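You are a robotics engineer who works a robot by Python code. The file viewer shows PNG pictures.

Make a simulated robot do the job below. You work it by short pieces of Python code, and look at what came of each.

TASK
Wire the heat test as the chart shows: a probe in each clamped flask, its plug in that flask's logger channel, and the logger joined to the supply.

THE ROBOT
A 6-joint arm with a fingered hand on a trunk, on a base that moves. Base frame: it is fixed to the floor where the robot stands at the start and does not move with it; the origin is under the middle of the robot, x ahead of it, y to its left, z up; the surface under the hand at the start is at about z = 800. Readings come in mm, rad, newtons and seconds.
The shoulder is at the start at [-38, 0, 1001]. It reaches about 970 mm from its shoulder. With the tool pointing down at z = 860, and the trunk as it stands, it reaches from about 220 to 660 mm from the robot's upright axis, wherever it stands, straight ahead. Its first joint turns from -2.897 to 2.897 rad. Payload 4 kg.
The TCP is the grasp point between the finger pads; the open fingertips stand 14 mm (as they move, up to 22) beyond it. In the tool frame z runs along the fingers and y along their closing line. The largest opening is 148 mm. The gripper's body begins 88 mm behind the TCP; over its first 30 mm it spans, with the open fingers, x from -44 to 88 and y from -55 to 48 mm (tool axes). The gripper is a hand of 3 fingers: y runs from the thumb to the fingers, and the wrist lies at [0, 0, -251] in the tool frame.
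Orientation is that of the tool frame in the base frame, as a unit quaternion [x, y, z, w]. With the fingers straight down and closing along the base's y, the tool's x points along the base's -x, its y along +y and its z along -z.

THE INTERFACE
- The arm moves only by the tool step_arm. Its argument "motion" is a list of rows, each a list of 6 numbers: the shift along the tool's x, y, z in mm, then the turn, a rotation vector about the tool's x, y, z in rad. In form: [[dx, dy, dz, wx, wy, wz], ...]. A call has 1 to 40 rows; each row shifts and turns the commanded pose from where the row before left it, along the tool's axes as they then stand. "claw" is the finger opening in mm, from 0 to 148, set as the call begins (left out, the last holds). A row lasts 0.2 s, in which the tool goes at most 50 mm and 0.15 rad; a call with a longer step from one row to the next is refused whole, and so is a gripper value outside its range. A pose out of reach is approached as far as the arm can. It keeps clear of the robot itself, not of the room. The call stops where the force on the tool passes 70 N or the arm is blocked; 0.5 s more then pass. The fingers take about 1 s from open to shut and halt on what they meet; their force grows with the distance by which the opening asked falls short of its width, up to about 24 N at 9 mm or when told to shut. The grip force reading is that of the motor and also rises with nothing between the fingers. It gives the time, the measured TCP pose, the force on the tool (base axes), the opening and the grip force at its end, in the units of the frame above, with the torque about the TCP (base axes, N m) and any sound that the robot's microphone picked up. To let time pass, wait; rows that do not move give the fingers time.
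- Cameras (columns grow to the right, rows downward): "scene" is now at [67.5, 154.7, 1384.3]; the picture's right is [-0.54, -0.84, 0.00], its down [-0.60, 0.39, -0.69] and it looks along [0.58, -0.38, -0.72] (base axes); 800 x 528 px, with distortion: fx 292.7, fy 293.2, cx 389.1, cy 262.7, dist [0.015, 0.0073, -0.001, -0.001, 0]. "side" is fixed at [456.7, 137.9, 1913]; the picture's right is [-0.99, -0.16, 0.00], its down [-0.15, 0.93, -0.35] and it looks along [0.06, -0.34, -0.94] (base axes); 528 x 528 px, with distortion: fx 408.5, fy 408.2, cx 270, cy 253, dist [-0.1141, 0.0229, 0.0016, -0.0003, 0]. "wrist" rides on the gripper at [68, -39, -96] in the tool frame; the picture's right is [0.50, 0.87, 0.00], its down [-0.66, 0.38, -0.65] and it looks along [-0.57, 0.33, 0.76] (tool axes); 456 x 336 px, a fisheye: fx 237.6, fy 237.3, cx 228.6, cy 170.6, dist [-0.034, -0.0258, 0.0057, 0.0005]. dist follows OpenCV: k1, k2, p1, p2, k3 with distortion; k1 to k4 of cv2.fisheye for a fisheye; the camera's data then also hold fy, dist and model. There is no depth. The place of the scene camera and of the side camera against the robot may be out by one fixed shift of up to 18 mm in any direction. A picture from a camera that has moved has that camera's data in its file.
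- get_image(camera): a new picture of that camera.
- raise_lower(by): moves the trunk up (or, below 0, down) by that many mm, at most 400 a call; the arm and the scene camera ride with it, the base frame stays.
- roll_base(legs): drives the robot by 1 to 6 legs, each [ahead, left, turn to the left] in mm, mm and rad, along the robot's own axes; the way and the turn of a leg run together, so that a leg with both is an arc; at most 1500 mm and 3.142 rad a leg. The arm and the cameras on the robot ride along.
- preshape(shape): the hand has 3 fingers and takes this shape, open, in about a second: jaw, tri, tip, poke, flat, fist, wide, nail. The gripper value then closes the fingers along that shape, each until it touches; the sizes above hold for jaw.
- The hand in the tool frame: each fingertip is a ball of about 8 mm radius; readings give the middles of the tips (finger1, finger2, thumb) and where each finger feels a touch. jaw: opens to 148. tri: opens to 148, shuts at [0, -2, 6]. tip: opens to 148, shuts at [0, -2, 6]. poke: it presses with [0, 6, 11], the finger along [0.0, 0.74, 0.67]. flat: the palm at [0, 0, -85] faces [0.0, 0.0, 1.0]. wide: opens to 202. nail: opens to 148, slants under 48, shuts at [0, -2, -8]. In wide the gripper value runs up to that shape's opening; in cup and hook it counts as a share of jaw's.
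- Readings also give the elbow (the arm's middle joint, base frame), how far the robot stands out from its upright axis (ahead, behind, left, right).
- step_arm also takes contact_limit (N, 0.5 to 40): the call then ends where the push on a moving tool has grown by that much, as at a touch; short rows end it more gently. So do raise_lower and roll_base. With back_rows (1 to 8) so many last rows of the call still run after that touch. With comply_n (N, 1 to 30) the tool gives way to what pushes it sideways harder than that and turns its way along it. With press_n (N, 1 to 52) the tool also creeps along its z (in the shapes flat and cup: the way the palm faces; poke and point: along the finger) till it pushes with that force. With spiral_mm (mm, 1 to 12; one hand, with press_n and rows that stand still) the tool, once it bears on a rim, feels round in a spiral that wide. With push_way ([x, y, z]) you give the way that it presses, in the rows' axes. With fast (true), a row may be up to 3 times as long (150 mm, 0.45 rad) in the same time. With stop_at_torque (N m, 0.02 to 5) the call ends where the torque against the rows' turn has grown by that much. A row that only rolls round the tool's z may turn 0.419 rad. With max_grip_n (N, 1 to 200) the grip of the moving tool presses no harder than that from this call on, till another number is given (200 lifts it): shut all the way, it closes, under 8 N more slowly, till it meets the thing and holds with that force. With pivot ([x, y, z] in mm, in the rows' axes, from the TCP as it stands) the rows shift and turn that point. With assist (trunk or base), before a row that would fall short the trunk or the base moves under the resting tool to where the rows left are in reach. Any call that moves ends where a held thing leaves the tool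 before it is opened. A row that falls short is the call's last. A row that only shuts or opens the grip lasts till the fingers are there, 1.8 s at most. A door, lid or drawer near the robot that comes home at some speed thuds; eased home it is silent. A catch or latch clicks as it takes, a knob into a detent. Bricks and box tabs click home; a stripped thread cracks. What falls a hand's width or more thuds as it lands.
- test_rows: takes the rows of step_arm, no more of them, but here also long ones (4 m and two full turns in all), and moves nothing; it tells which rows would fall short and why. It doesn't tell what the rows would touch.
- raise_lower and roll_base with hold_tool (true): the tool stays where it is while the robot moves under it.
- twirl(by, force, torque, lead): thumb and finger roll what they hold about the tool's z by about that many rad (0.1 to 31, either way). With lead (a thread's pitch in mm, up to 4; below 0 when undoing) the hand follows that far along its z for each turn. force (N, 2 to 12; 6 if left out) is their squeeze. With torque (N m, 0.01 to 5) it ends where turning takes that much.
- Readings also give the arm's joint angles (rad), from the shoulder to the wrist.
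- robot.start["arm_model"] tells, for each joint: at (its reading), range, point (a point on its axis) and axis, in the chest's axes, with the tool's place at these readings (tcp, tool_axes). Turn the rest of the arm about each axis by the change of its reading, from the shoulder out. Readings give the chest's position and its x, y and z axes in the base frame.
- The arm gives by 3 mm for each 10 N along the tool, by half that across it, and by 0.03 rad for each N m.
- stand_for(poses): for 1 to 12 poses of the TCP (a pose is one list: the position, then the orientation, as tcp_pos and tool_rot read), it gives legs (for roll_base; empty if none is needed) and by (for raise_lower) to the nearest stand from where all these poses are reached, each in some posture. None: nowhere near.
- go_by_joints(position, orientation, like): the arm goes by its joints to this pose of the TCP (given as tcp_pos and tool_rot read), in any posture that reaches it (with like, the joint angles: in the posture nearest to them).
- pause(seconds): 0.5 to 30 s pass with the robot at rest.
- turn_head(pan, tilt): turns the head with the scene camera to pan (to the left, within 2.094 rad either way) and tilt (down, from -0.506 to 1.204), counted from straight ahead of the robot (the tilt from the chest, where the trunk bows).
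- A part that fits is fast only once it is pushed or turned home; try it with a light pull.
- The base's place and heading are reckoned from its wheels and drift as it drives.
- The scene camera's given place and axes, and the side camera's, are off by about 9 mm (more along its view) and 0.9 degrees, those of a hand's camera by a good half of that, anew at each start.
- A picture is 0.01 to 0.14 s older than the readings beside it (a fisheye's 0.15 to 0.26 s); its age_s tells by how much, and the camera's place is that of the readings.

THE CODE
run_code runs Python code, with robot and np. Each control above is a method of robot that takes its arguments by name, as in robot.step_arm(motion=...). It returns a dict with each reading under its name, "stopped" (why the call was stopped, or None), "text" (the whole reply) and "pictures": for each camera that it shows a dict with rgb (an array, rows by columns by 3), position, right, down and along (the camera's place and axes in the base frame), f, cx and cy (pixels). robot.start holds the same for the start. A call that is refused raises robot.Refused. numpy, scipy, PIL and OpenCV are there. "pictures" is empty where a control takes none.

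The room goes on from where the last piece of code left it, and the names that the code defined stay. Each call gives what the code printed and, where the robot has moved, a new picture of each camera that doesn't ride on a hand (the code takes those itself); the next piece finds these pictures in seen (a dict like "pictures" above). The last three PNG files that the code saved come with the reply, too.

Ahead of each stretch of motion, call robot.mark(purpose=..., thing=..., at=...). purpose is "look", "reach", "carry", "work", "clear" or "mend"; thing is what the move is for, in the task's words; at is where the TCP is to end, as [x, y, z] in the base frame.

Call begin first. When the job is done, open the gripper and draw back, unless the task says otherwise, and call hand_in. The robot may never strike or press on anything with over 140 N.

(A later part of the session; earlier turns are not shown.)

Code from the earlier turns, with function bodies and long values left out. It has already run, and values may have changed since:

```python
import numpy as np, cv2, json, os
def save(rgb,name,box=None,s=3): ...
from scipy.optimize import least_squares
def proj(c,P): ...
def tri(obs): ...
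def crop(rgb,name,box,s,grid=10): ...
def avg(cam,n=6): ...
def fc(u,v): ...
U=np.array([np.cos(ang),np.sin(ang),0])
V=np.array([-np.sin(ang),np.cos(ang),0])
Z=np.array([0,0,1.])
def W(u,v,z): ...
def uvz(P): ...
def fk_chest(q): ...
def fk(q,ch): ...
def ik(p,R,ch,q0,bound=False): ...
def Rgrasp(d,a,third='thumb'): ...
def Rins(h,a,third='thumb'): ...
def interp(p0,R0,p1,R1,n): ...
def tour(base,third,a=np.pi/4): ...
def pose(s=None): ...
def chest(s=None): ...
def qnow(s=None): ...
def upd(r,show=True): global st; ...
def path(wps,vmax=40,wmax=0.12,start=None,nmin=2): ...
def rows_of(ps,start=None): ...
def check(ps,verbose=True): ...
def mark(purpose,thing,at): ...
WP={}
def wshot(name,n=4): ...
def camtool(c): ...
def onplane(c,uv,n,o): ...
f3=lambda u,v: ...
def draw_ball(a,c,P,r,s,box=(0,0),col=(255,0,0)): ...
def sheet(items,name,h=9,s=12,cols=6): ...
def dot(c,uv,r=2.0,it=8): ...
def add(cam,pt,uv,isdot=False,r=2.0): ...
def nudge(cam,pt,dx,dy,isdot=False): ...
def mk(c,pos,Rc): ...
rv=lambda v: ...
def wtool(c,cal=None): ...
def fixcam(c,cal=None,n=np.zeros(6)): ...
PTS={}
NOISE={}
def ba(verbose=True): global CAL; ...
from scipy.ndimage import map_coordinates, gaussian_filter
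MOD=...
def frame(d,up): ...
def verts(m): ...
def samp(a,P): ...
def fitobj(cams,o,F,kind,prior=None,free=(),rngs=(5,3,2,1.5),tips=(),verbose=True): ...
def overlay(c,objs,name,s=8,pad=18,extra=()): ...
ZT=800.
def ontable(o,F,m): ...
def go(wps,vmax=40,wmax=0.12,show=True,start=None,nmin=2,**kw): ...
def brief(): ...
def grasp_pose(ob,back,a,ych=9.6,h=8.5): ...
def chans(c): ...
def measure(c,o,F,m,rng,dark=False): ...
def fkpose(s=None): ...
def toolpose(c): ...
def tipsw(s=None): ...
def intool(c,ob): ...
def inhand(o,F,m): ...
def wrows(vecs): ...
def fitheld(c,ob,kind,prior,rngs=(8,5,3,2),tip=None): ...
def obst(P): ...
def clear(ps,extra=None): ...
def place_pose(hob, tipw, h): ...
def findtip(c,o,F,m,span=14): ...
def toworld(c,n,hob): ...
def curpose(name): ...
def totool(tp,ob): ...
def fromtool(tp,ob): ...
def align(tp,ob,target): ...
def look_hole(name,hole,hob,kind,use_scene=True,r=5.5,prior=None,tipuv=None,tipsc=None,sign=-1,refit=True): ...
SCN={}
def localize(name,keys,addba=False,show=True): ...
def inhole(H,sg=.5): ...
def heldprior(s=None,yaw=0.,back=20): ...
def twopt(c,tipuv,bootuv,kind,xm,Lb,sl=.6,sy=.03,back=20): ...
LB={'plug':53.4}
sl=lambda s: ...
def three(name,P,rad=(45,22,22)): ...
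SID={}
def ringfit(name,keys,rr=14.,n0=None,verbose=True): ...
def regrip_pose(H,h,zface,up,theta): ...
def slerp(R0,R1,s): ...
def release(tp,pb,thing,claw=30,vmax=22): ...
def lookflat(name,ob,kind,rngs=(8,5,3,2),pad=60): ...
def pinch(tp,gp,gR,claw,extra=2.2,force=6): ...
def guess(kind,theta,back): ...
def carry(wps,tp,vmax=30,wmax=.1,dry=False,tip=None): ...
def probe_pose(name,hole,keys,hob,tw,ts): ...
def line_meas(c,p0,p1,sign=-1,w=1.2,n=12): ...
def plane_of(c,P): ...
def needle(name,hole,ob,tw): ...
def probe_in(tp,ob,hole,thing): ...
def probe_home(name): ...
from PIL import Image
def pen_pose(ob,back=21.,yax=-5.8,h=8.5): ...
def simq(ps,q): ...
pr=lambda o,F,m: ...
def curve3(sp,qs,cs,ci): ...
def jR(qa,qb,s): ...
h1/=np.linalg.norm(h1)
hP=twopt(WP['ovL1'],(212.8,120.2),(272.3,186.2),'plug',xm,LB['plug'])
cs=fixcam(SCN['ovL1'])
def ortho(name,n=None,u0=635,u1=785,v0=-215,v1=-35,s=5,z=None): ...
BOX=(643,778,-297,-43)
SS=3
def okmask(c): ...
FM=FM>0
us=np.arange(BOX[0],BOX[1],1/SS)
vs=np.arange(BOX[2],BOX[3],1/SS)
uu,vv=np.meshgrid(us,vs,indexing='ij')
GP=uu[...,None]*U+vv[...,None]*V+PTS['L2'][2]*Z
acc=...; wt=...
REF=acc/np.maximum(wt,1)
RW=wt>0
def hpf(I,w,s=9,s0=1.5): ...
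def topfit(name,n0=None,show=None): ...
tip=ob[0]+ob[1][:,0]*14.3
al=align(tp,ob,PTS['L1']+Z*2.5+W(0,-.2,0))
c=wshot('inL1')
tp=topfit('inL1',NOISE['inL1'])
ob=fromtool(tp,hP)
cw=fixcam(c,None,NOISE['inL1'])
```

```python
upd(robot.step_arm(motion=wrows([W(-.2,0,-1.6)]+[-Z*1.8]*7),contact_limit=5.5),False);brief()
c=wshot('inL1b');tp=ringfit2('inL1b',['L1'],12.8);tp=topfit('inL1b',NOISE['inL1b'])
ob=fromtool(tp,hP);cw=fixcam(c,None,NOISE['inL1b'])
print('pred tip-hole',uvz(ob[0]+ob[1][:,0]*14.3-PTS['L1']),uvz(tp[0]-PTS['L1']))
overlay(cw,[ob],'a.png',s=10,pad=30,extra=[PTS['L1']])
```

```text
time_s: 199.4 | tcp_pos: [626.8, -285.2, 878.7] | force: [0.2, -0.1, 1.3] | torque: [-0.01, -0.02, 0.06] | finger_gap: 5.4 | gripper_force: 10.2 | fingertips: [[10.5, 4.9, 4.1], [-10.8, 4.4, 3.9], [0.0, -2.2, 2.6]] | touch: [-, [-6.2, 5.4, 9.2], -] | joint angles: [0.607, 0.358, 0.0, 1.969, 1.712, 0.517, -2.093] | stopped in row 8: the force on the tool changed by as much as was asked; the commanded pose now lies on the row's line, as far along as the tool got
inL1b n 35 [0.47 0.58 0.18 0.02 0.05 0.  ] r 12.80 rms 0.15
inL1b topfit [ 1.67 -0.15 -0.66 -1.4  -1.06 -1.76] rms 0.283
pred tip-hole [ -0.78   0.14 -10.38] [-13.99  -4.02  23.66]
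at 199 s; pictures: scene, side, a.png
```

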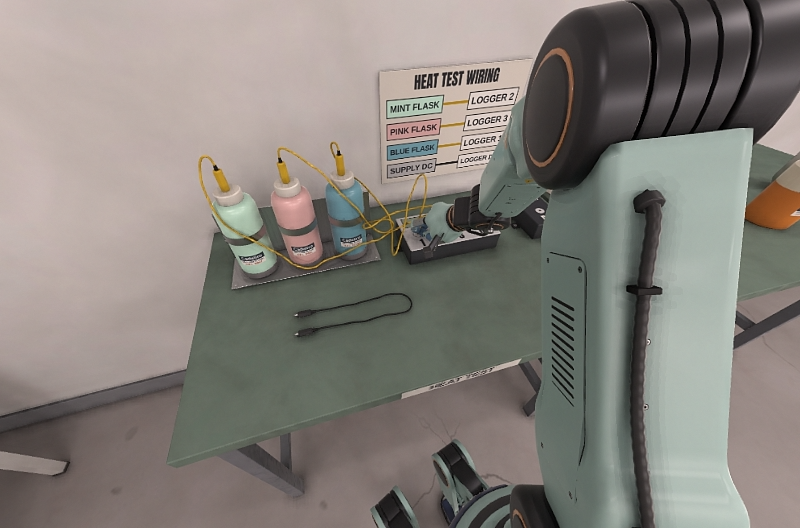

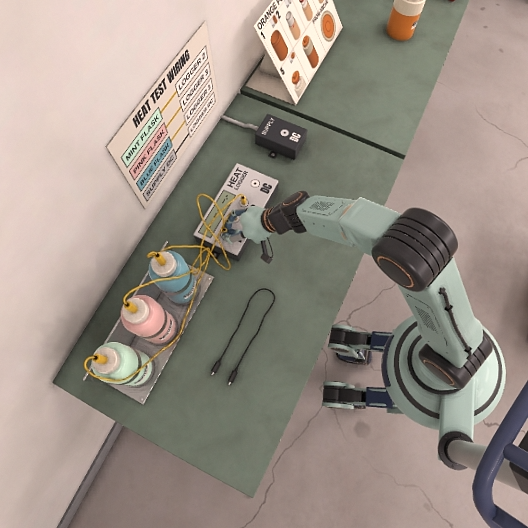

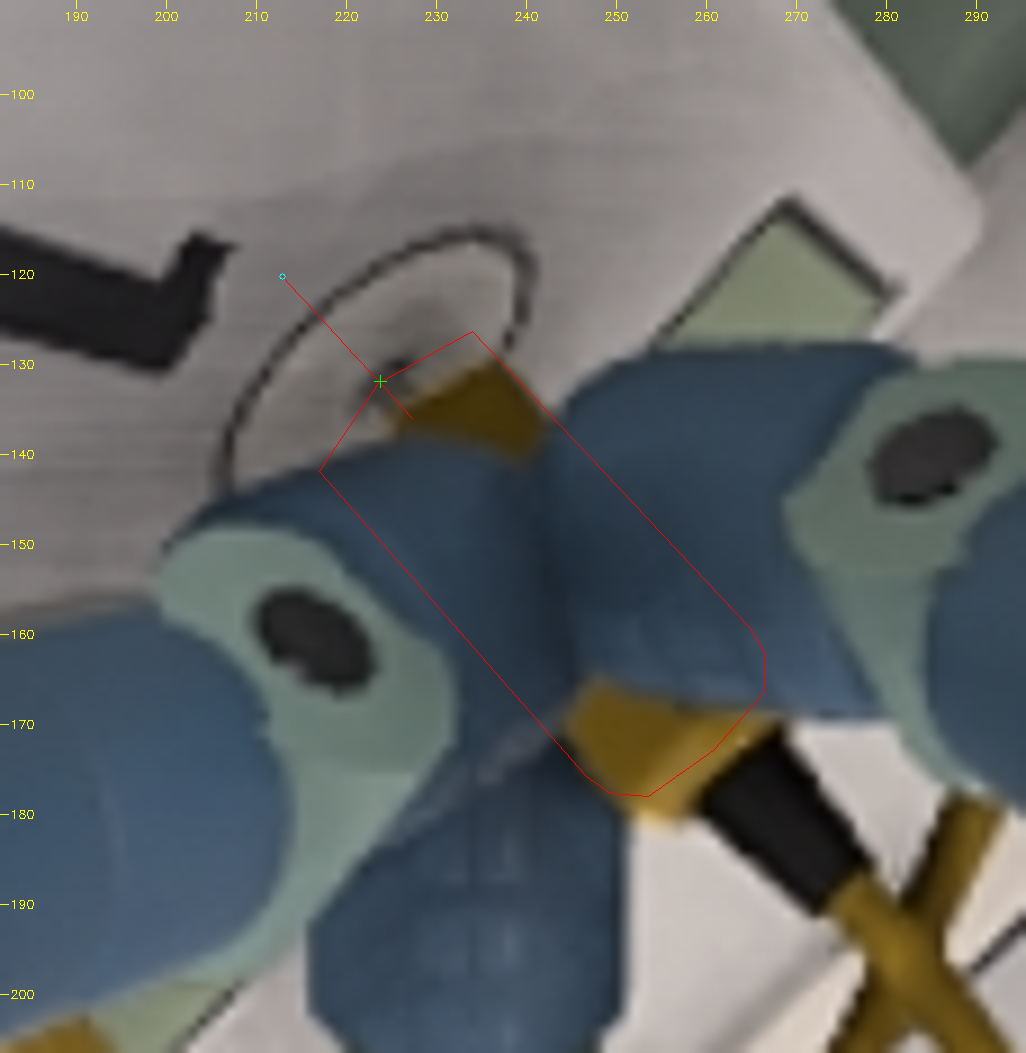

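```python
pg,Rg=regrip_pose(PTS['L1'],h1,6.4,20.5,28)
mark('reach','plug of the blue flask probe',pg)
go([(pg+Z*1.2,Rg)],8,.06,start=tp,claw=27)
c=wshot('rgL1');tp=ringfit2('rgL1',['L1','L2','L3'],12.8);tp=topfit('rgL1',NOISE['rgL1'])
cw=fixcam(c,None,NOISE['rgL1'])
print(uvz(tp[0]-pg))
overlay(cw,[(PTS['L1']+Z*6.4,frame(-Z,h1),MOD['plug'])],'a.png',s=7,pad=60,extra=[PTS['L1']])
```

```text
time_s: 201.4 | tcp_pos: [640.0, -285.1, 889.1] | force: [-0.5, 0.0, 0.2] | torque: [0.01, 0.01, -0.01] | finger_gap: 27.6 | gripper_force: 0.0 | fingertips: [[19.0, 11.2, 6.1], [-19.6, 11.7, 6.2], [-0.3, -20.4, 5.5]] | joint angles: [0.538, 0.387, 0.0, 1.691, 0.672, 0.567, -1.049]
  off [-0.81  0.51  1.15] [0.06 0.26 0.22]
rgL1 n 40 [ 0.67  0.36 -0.4   0.04  0.03 -0.05] r 12.80 rms 0.12
rgL1 topfit [ 1.1   0.07 -1.25 -1.54 -1.12 -0.68] rms 0.750
[ 0.27 -0.39  1.59]
at 201 s; pictures: scene, side, a.png
```

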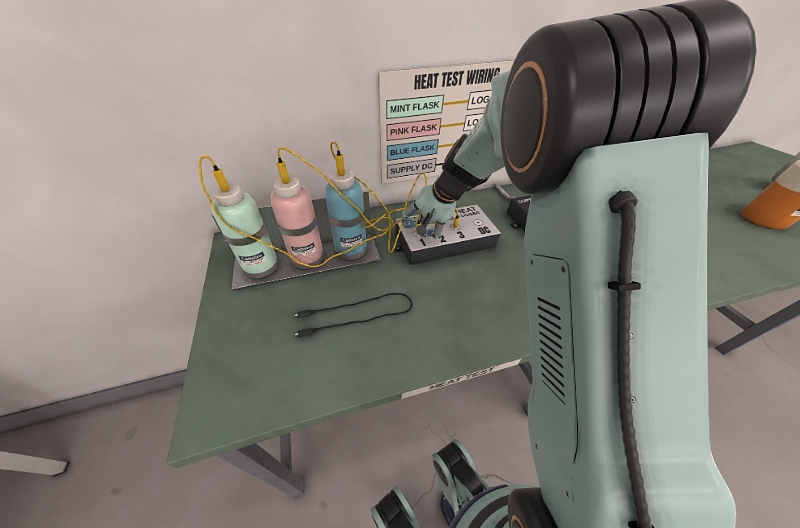

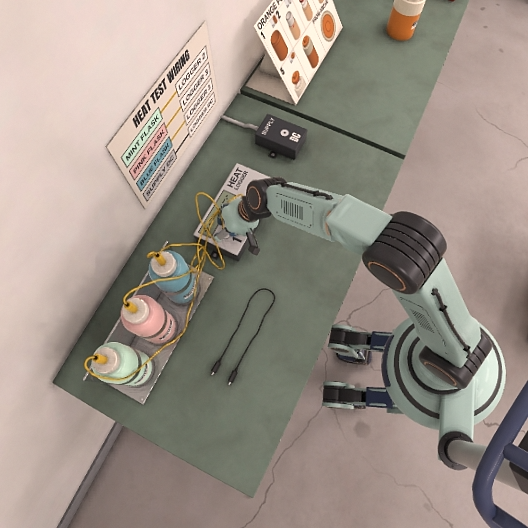

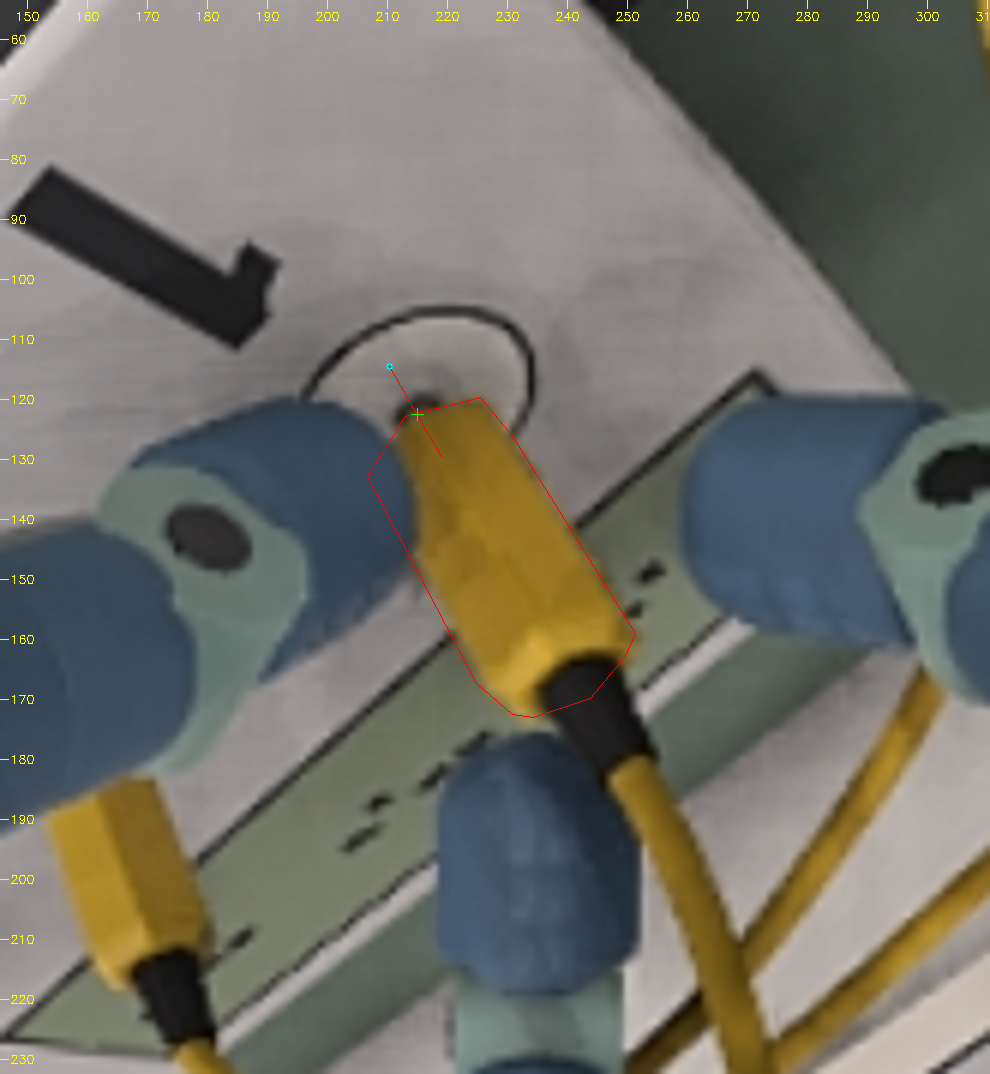

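```python
mark('work','plug of the blue flask probe',pg-Z*7)
upd(robot.step_arm(motion=wrows([-Z*2,0*Z,0*Z,0*Z]),claw=0,max_grip_n=18),False);brief();z0=pose()[0]
upd(robot.step_arm(motion=wrows([-Z*2]*4+[-Z*1.5]*4),contact_limit=12),False);brief()
c=wshot('hmL1');tp=ringfit2('hmL1',['L1','L2','L3'],12.8);print(tp[0]-z0)
cw=fixcam(c,None,NOISE['hmL1'])
overlay(cw,[(PTS['L1'],frame(-Z,h1),MOD['plug'])],'a.png',s=7,pad=50,extra=[PTS['L1']])
SCN['k0']=avg('scene',8);SID['k0']=avg('side',8)
crop(SCN['k0']['rgb'],'b.png',(285,300,335,345),20,5);crop(SID['k0']['rgb'],'c.png',(200,350,250,395),20,5)
```

```text
time_s: 202.7 | tcp_pos: [639.5, -285.3, 886.2] | force: [-2.5, -0.6, 1.4] | mean force: [-1.07, -0.03, 0.34] | torque: [0.0, 0.09, -0.02] | finger_gap: 11.2 | gripper_force: 13.7 | fingertips: [[9.8, 5.5, 5.0], [-10.4, 5.7, 6.1], [0.2, -14.0, 5.6]] | touch: [[5.8, 2.7, 3.4], [-6.1, 3.3, 3.3], [0.6, -10.1, 7.8]] | joint angles: [0.534, 0.393, 0.0, 1.691, 0.674, 0.562, -1.052]
time_s: 204.5 | tcp_pos: [639.9, -285.2, 877.3] | force: [-2.4, 0.8, 11.8] | torque: [0.02, 0.01, 0.01] | finger_gap: 12.6 | gripper_force: 17.9 | fingertips: [[9.8, 5.5, 5.0], [-9.5, 7.4, 5.1], [0.1, -11.9, 3.7]] | touch: [[6.1, 4.2, 4.0], [-5.5, 3.5, 4.3], [0.7, -8.4, 7.0]] | joint angles: [0.534, 0.405, 0.0, 1.698, 0.696, 0.546, -1.079] | heard: snap
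hmL1 n 27 [ 1.08 -0.26  0.14  0.02  0.04 -0.  ] r 12.80 rms 0.18
[ 1.56 -0.36 -8.05]
at 205 s; pictures: scene, side, a.png, b.png, c.png
```

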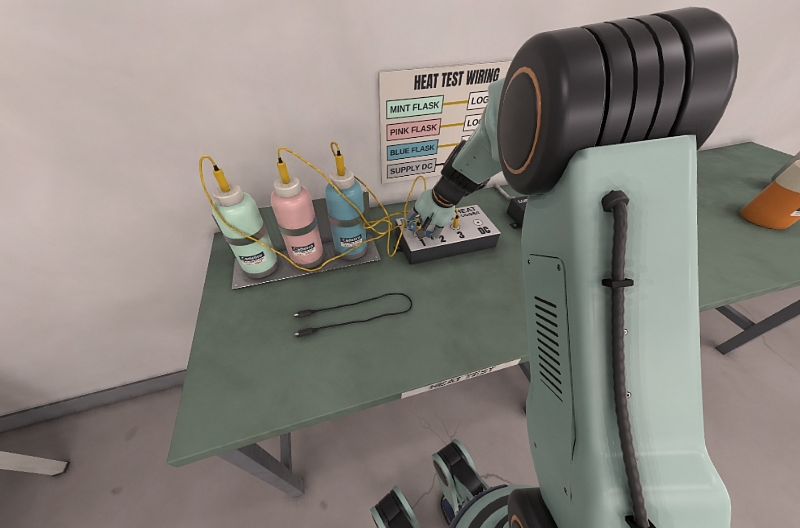

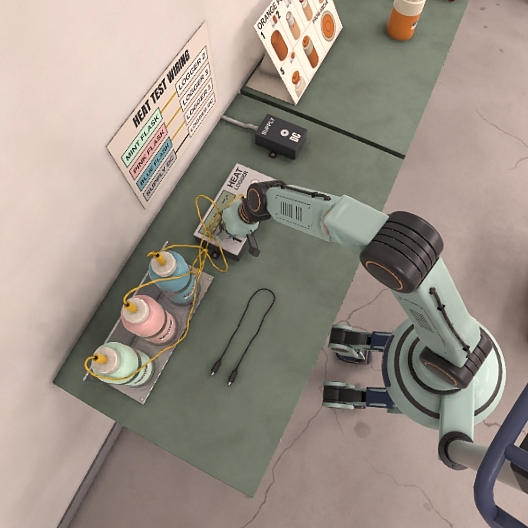

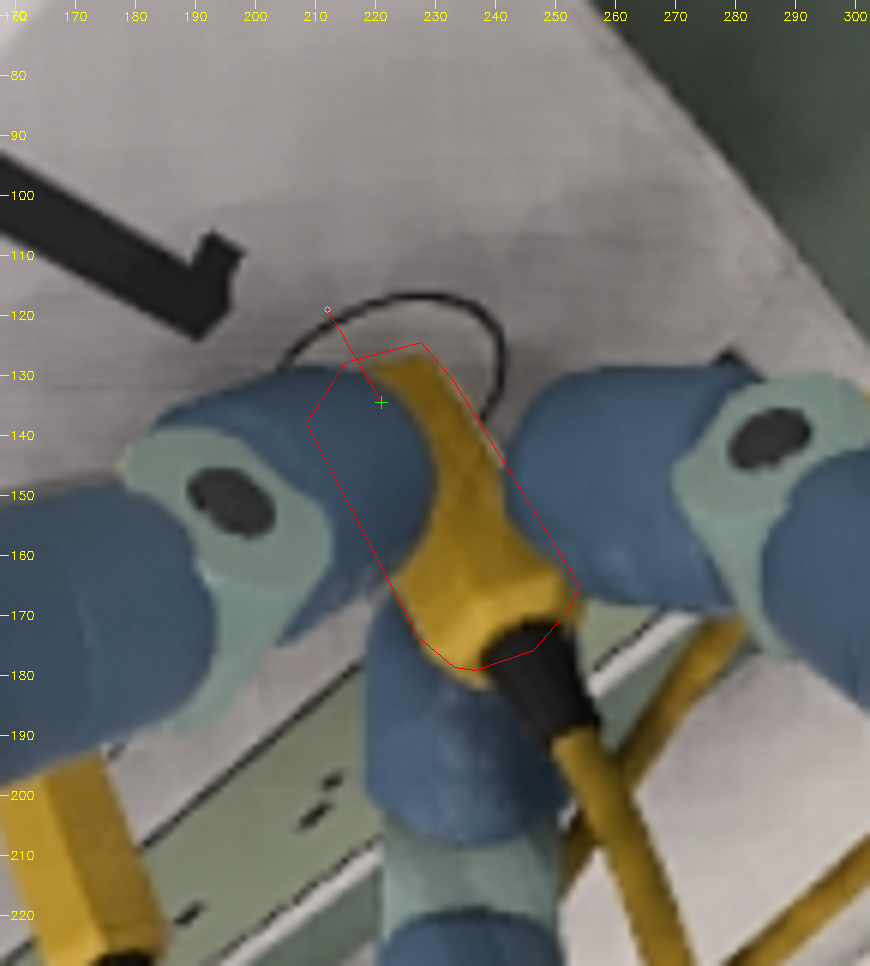

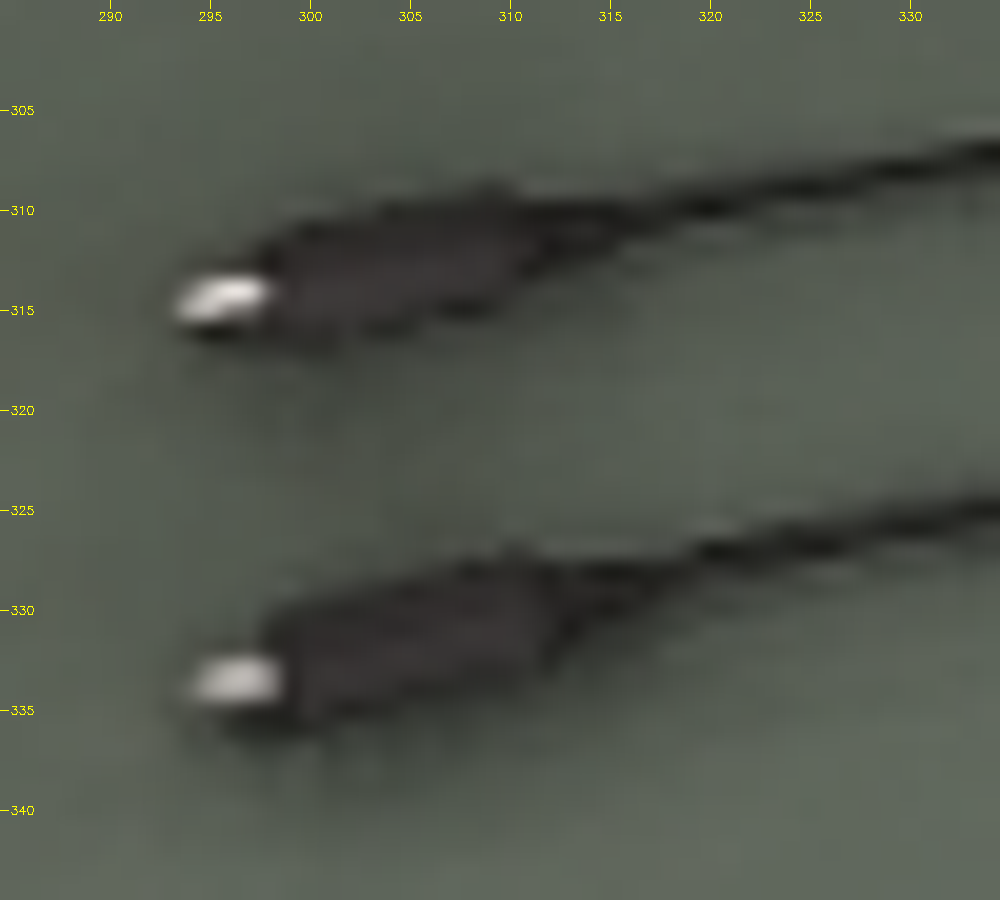

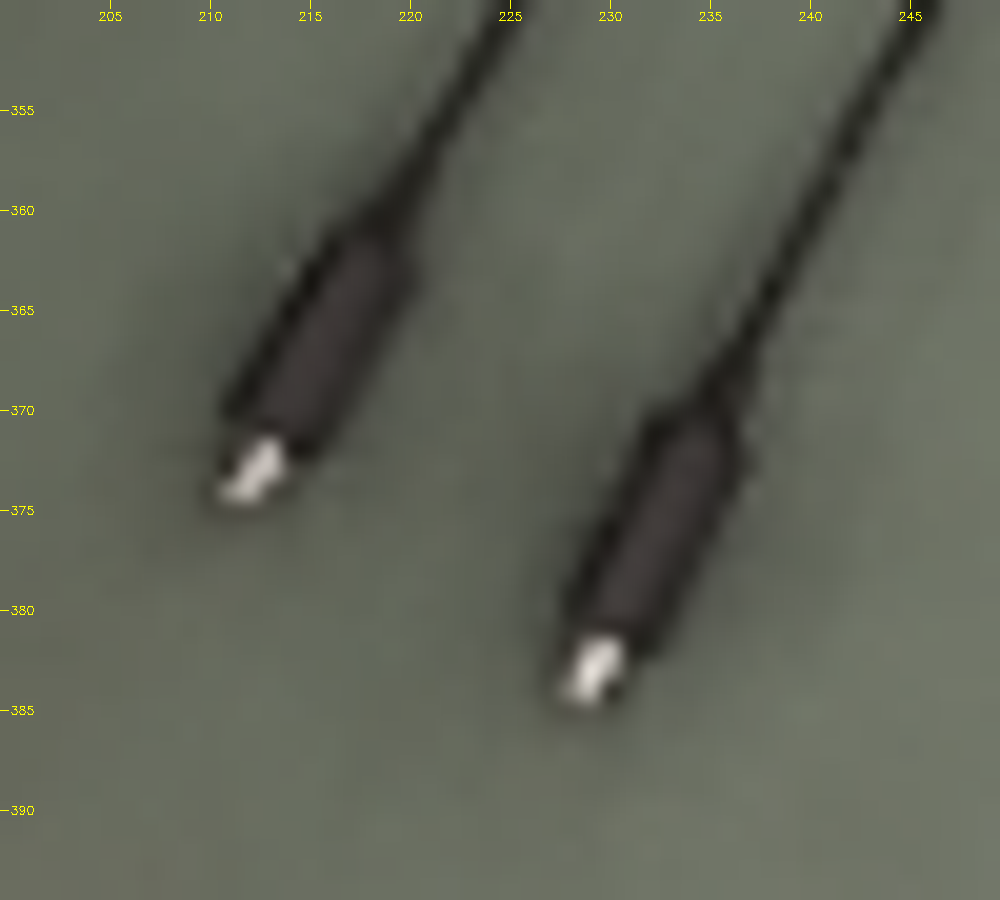

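```python
cs=fixcam(SCN['k0']);ci=fixcam(SID['k0'],None,NOISE['SI'])
MOD['dc']={'R':7.5,'L':31.,'l':10.,'rho':2.75,'ch':2.}
KK={}
for k,(ts,tsi,rs,rsi) in {'K1':((293.3,314.8),(211.2,374.7),(311,311.6),(218.3,361.5)),'K2':((294.2,333.8),(228.4,384.8),(312.3,329.8),(234.8,370.5))}.items():
    A,r=tri([(cs,ts),(ci,tsi)]);B,r2=tri([(cs,rs),(ci,rsi)]);print(k,uvz(A),uvz(B),np.linalg.norm(A-B))
    d=A-B;d[2]=0;d/=np.linalg.norm(d);o=A-d*10;o[2]=806.5
    KK[k]=fitobj([cs,ci],o,frame(d,Z),'dc',ontable,free=('R','L','l'),rngs=(2,1.5),tips=[(cs,np.array(ts),.5),(ci,np.array(tsi),.5)]);print(uvz(KK[k][0]),uvz(KK[k][1][:,0]))
overlay(cs,list(KK.values()),'a.png',s=16,pad=8);overlay(ci,list(KK.values()),'b.png',s=16,pad=8)
```

```text
K1 [558.37 266.24 807.9 ] [558.61 227.73 804.48] 38.66287962207641
dc n [6, 5] rms 0.42 o [609.12  77.73 807.13] d [36.8 93.   0. ] up [ 0. -0.  1.] {'R': np.float64(8.24), 'L': np.float64(10.0), 'l': np.float64(10.02)}
[557.99 256.34 807.13] [0.07 1.   0.  ]
K2 [506.93 267.56 808.77] [509.19 228.98 804.6 ] 38.86584743253516
dc n [12, 9] rms 0.59 o [561.52  94.96 806.9 ] d [29.6 95.5  0.1] up [ 0. -0.  1.] {'R': np.float64(7.99), 'L': np.float64(24.02), 'l': np.float64(8.99)}
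[507.42 258.54 806.9 ] [-0.  1.  0.]
at 205 s; pictures: a.png, b.png
```

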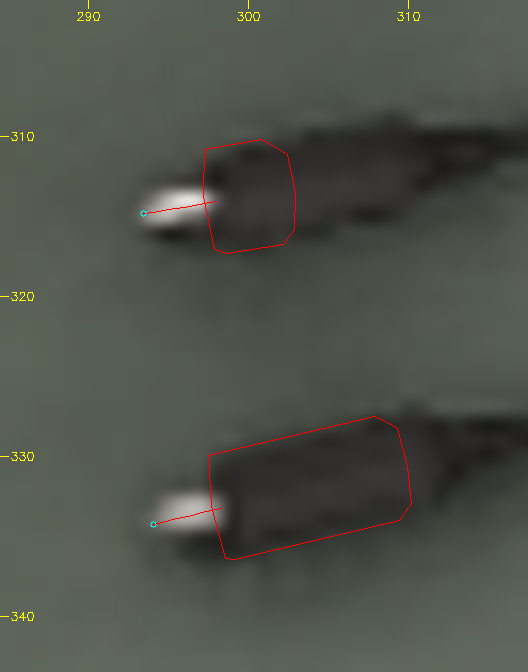

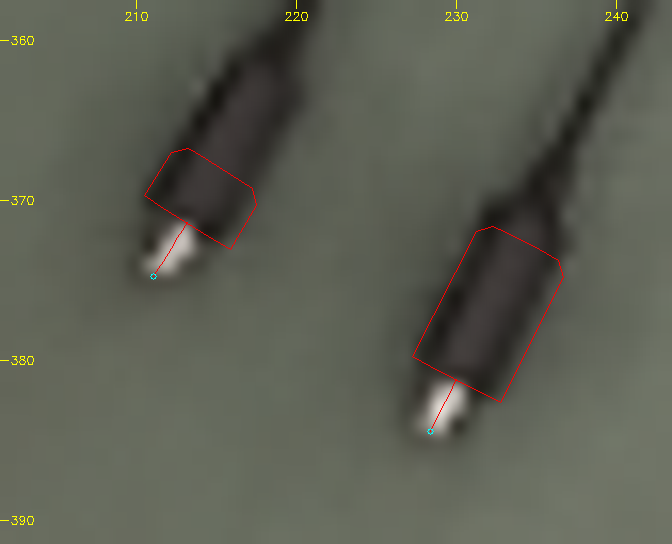

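```python
MOD['dc']={'R':7.4,'L':29.4,'l':9.4,'rho':2.7,'ch':2.}
oK=(W(507.6,258.2,806.4),frame(W(-.03,1,0),Z),MOD['dc'])
gp,gR=grasp_pose(oK,22,55,8.2)
p0,R0=tp;pb=p0+Z*32+h1*55
qa,_=ik(pb,R0,chest(),qnow());pre=gp+Z*18;qb,e=ik(pre,gR,chest(),np.array([0,.5,1.8,1.2,1.2,1.0]));print(qa,qb,e)
wps=[(W(575,-30,930),jR(qa,qb,.3)[1]),(W(520,130,900),jR(qa,qb,.72)[1]),(gp+Z*45+W(0,-25,0),slerp(jR(qa,qb,.72)[1],gR,.93)),(pre,gR)]
pp=path(wps,32,.13,start=(pb,R0));qs=check([(pb,R0)]+pp);clear(pp)
t=robot.test_rows(motion=rows_of([(pb,R0)]+pp,tp))['text'];print(t)
```

```text
[ 0.6   0.26  1.85  0.74  0.58 -1.17] [0.21 0.46 2.03 1.35 1.04 0.54] 1.4817455309121154e-15
rows 22 qend [0.21 0.46 2.03 1.35 1.04 0.54] err 0.000 margin [2.23 1.6  0.5  1.51 0.94 1.83] min|q5| 0.55 maxdq [0.07 0.14 0.15 0.07 0.06 0.11]
clear {'palm': (44, 'table', 20), 'cuff': (92, 'table', 20), 'wrist': (120, 'table', 20), 'cam': (84, 'pink', 20), 'k1': (29, 'table', 20), 'k2': (29, 'table', 20), 'kt': (84, 'logger', 0)}
every row is in reach
fingertips at the last pose, as now bent (base frame): [[566.0, 71.0, 824.0], [548.0, 76.0, 823.0], [559.0, 83.0, 839.0]]
at 205 s; pictures: scene, side
```

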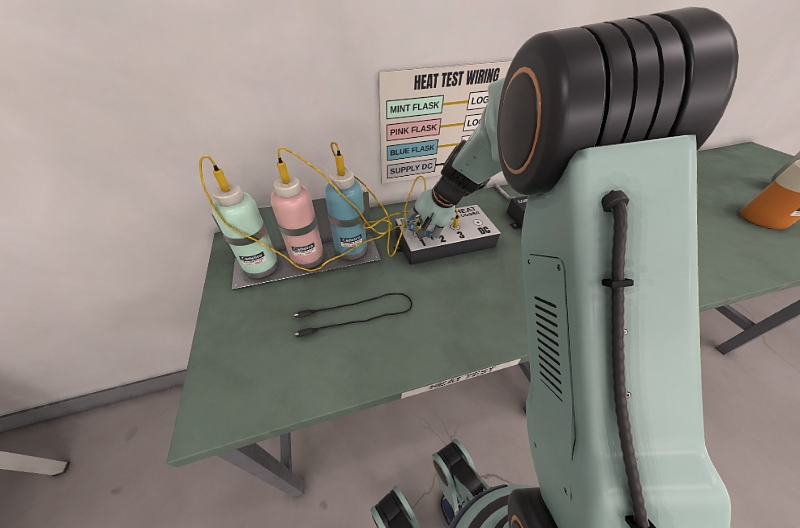

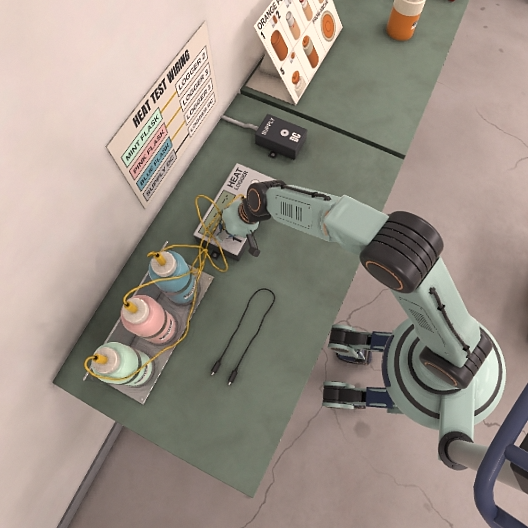

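```python
wps[0]=(W(572,-50,930),wps[0][1])
s1=release(tp,pb,'plug of the blue flask probe',claw=30)
mark('reach','DC lead plug for the logger',gp)
go(wps,32,.13,start=s1,claw=24)
c=wshot('hovK');cc=fixcam(c);overlay(cc,[oK],'a.png',pad=40,s=9);save(c['rgb'],'b.png',None,2.5)
```

```text
time_s: 207.8 | tcp_pos: [585.7, -286.2, 905.2] | force: [0.3, 0.0, -0.2] | torque: [-0.01, -0.03, -0.02] | finger_gap: 30.3 | gripper_force: 0.0 | fingertips: [[19.0, 12.5, 6.6], [-20.0, 11.5, 6.7], [0.1, -23.2, 6.7]] | joint angles: [0.602, 0.269, 0.0, 1.854, 0.752, 0.571, -1.183]
time_s: 212.4 | tcp_pos: [555.0, 73.4, 830.7] | force: [-0.3, 0.8, -0.1] | torque: [0.01, -0.04, 0.01] | finger_gap: 24.5 | gripper_force: 0.0 | fingertips: [[15.9, 9.7, 6.4], [-16.5, 10.2, 5.9], [0.8, -20.2, 5.9]] | joint angles: [0.204, 0.476, 0.0, 2.033, 1.365, 1.028, 0.524]
  off [-0.47  0.61 -6.25] [-0.14  0.18 -0.31]
at 212 s; pictures: scene, side, a.png, b.png
```

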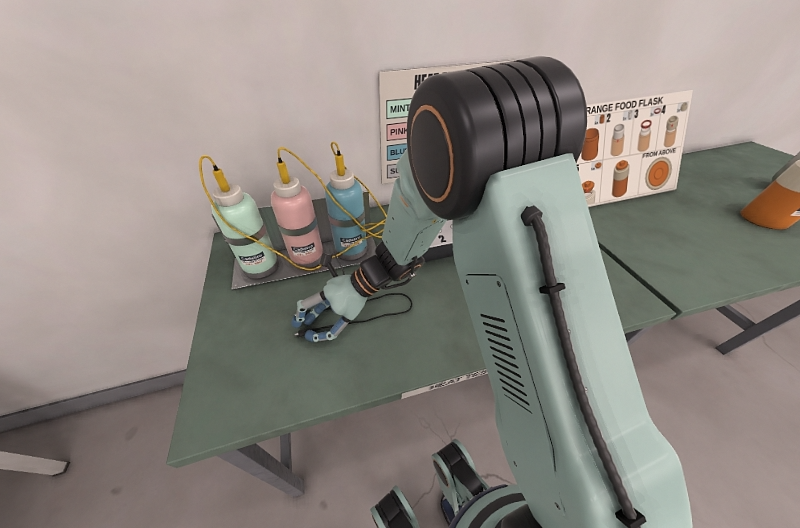

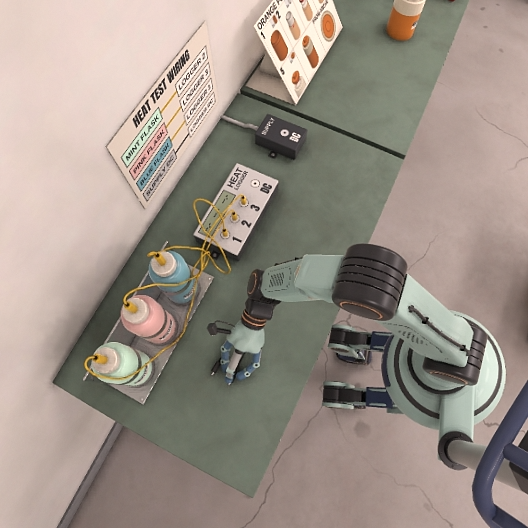

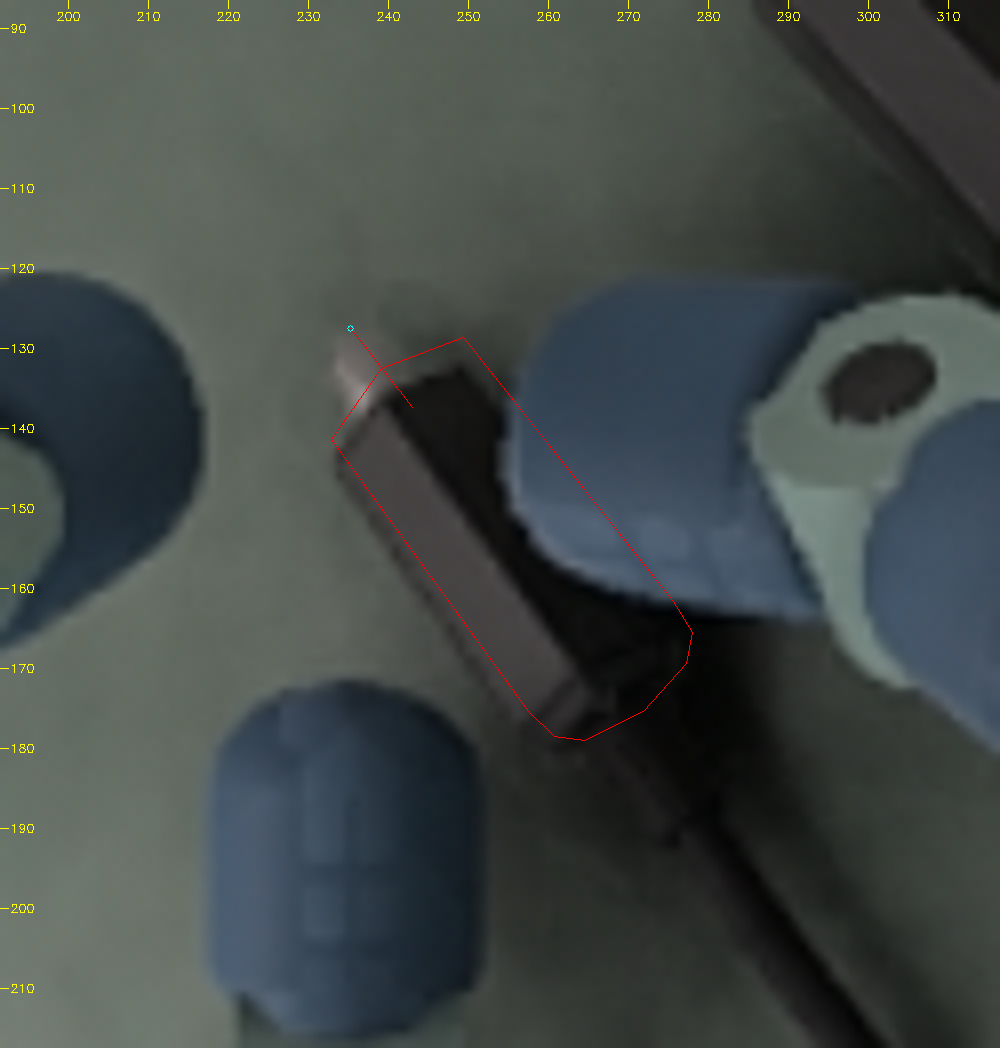

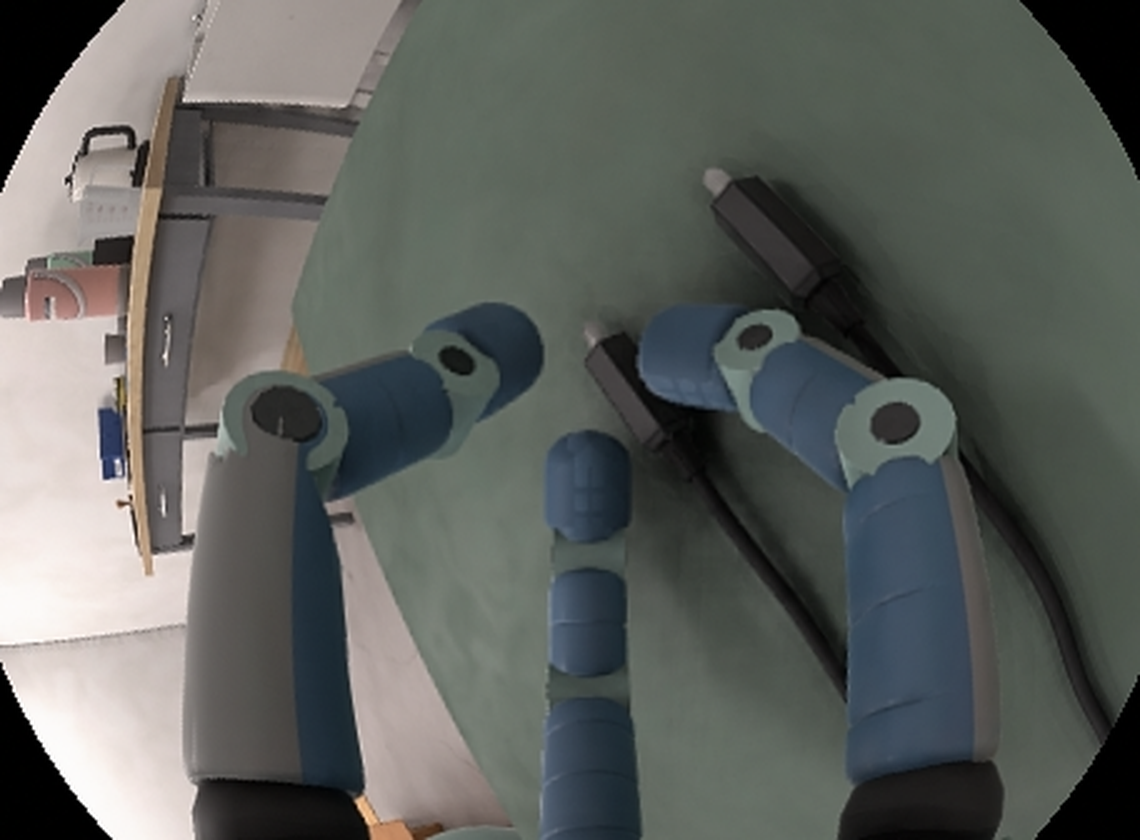

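```python
c=wshot('hovK',10);cc=fixcam(c)
g=(255*np.clip(c['rgb']/130.,0,1)**.6).astype(np.uint8)
crop(g,'a.png',(222,118,292,200),13,5);crop(g,'b.png',(275,60,355,142),13,5)
```

```text
at 212 s; pictures: a.png, b.png
```

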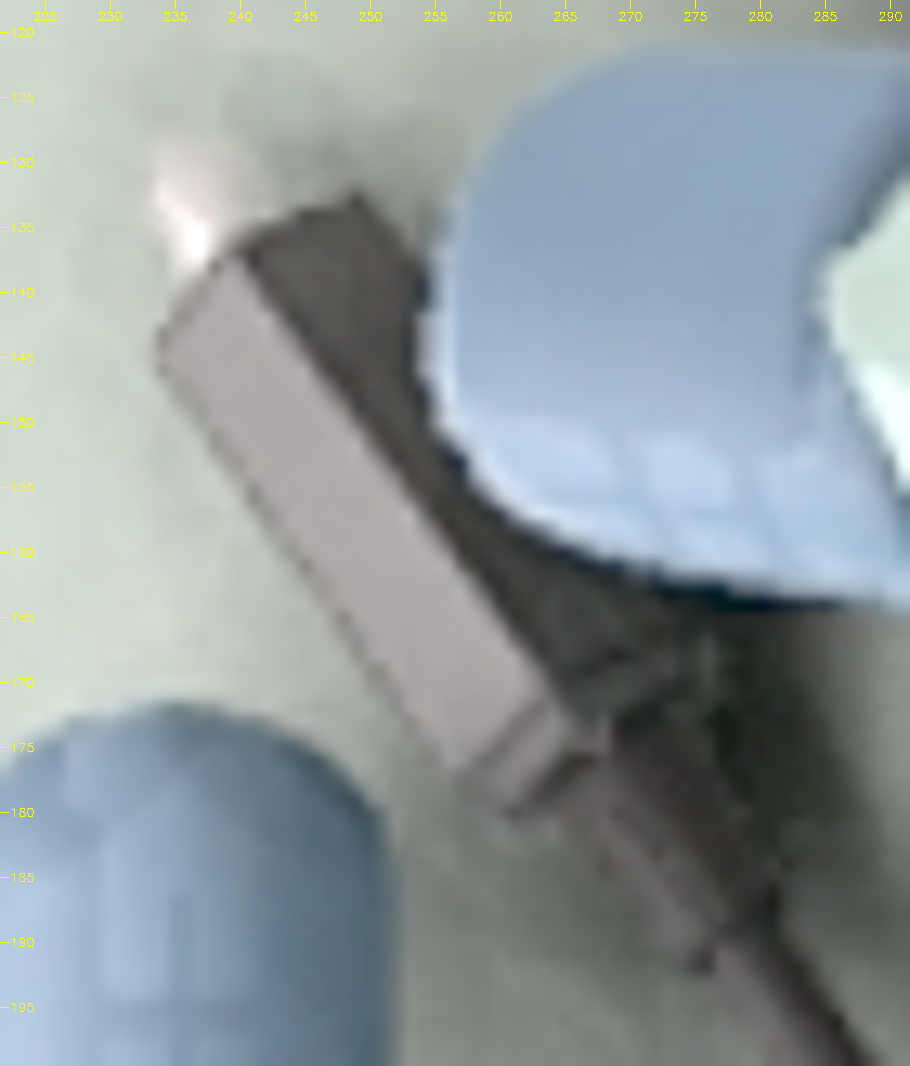

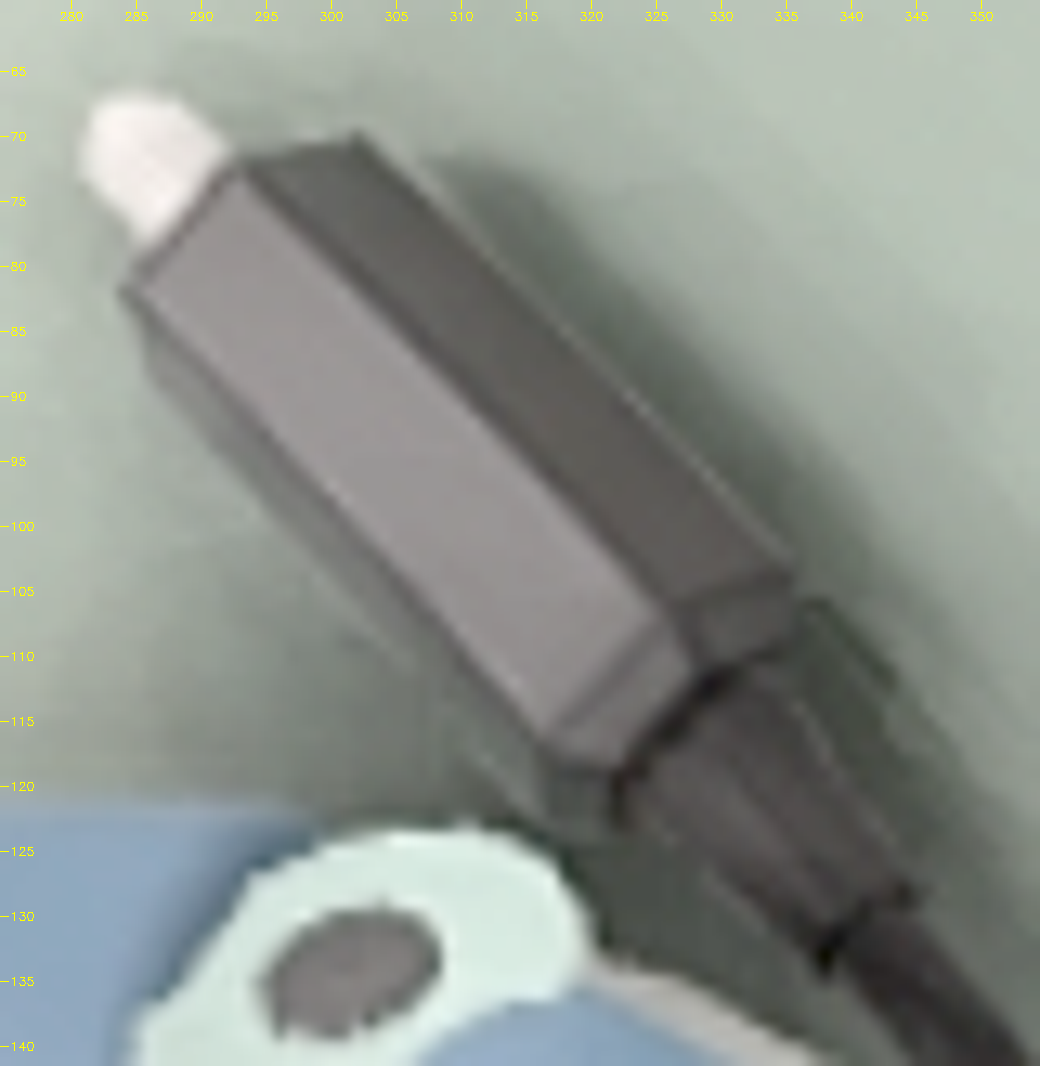

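```python
OB={'K2':{('f',1):(233.6,143.8),('f',2):(239.6,136.5),('f',3):(249,132.6),('r',1):(256.6,177),('r',2):(263.6,170.3),('e',1):(260.5,180),('e',2):(265.6,175),('tip',0):(234.6,129.6),('boot',0):(278.3,188.7)},
 'K1':{('f',1):(284.2,81.6),('f',2):(292.8,72),('f',3):(302.2,69.8),('r',1):(316.4,117),('r',2):(325.6,106.5),('r',3):(335,103.6),('e',1):(321.8,119.2),('e',2):(328.3,111.6),('tip',0):(282.3,68.3),('boot',0):(341.5,130.8)}}
def dcpt(key,R,L,l,ch,bt):
    k,i=key;t=i*np.pi/3
    return {'f':[0,R*np.cos(t),R*np.sin(t)],'r':[-L+ch,R*np.cos(t),R*np.sin(t)],'e':[-L,(R-ch)*np.cos(t),(R-ch)*np.sin(t)],'tip':[l,0,0],'boot':[-L-bt,0,0]}[k]
def dcpose(x,R): return W(x[0],x[1],ZT+R*.866),frame(W(np.sin(x[2]),np.cos(x[2]),0),Z)
def f(x):
    r=[]
    for j,k in enumerate(('K2','K1')):
        o,F=dcpose(x[5+3*j:8+3*j],x[0]);r.append((proj(cc,np.array([dcpt(q,*x[:5]) for q in OB[k]])@F.T+o)-np.array(list(OB[k].values()))).ravel())
    return np.concatenate(r)
s=least_squares(f,[7.4,29.4,9.4,2,11,507.6,258,0,558,256,0]);print(s.x,np.sqrt(np.mean(s.fun**2)));print(s.fun.round(1))
MOD['dc']={'R':s.x[0],'L':s.x[1],'l':s.x[2],'rho':2.7,'ch':s.x[3]};LB['dc']=s.x[1]+s.x[2]+s.x[4]
oK=(*dcpose(s.x[5:8],s.x[0]),MOD['dc']);oK1=(*dcpose(s.x[8:11],s.x[0]),MOD['dc'])
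overlay({**cc,'rgb':g},[oK,oK1],'a.png',pad=20);print(MOD['dc'],LB)
```

```text
[  7.06  28.72  10.61   2.03   9.81 505.95 257.03  -0.01 556.19 255.29   0.03] 0.46794639361854445
[-0.5  0.5 -0.4 -0.3  0.1 -0.1 -0.3  1.1  0.1 -0.1  0.7 -0.5  0.8 -1.1 -0.2 -0.6 -0.6  0.9  0.2  0.1 -0.3  0.  -0.1  0.6  0.  -0.4  0.4 -0.  -0.   0.1 -0.
 -0.5  0.3 -0.1  0.5  0.2 -0.8  0.2]
{'R': np.float64(7.0560869095859085), 'L': np.float64(28.719740540189264), 'l': np.float64(10.612656167410305), 'rho': 2.7, 'ch': np.float64(2.028759062376782)} {'plug': 53.4, 'dc': np.float64(49.14341196004321)}
at 212 s; pictures: a.png
```

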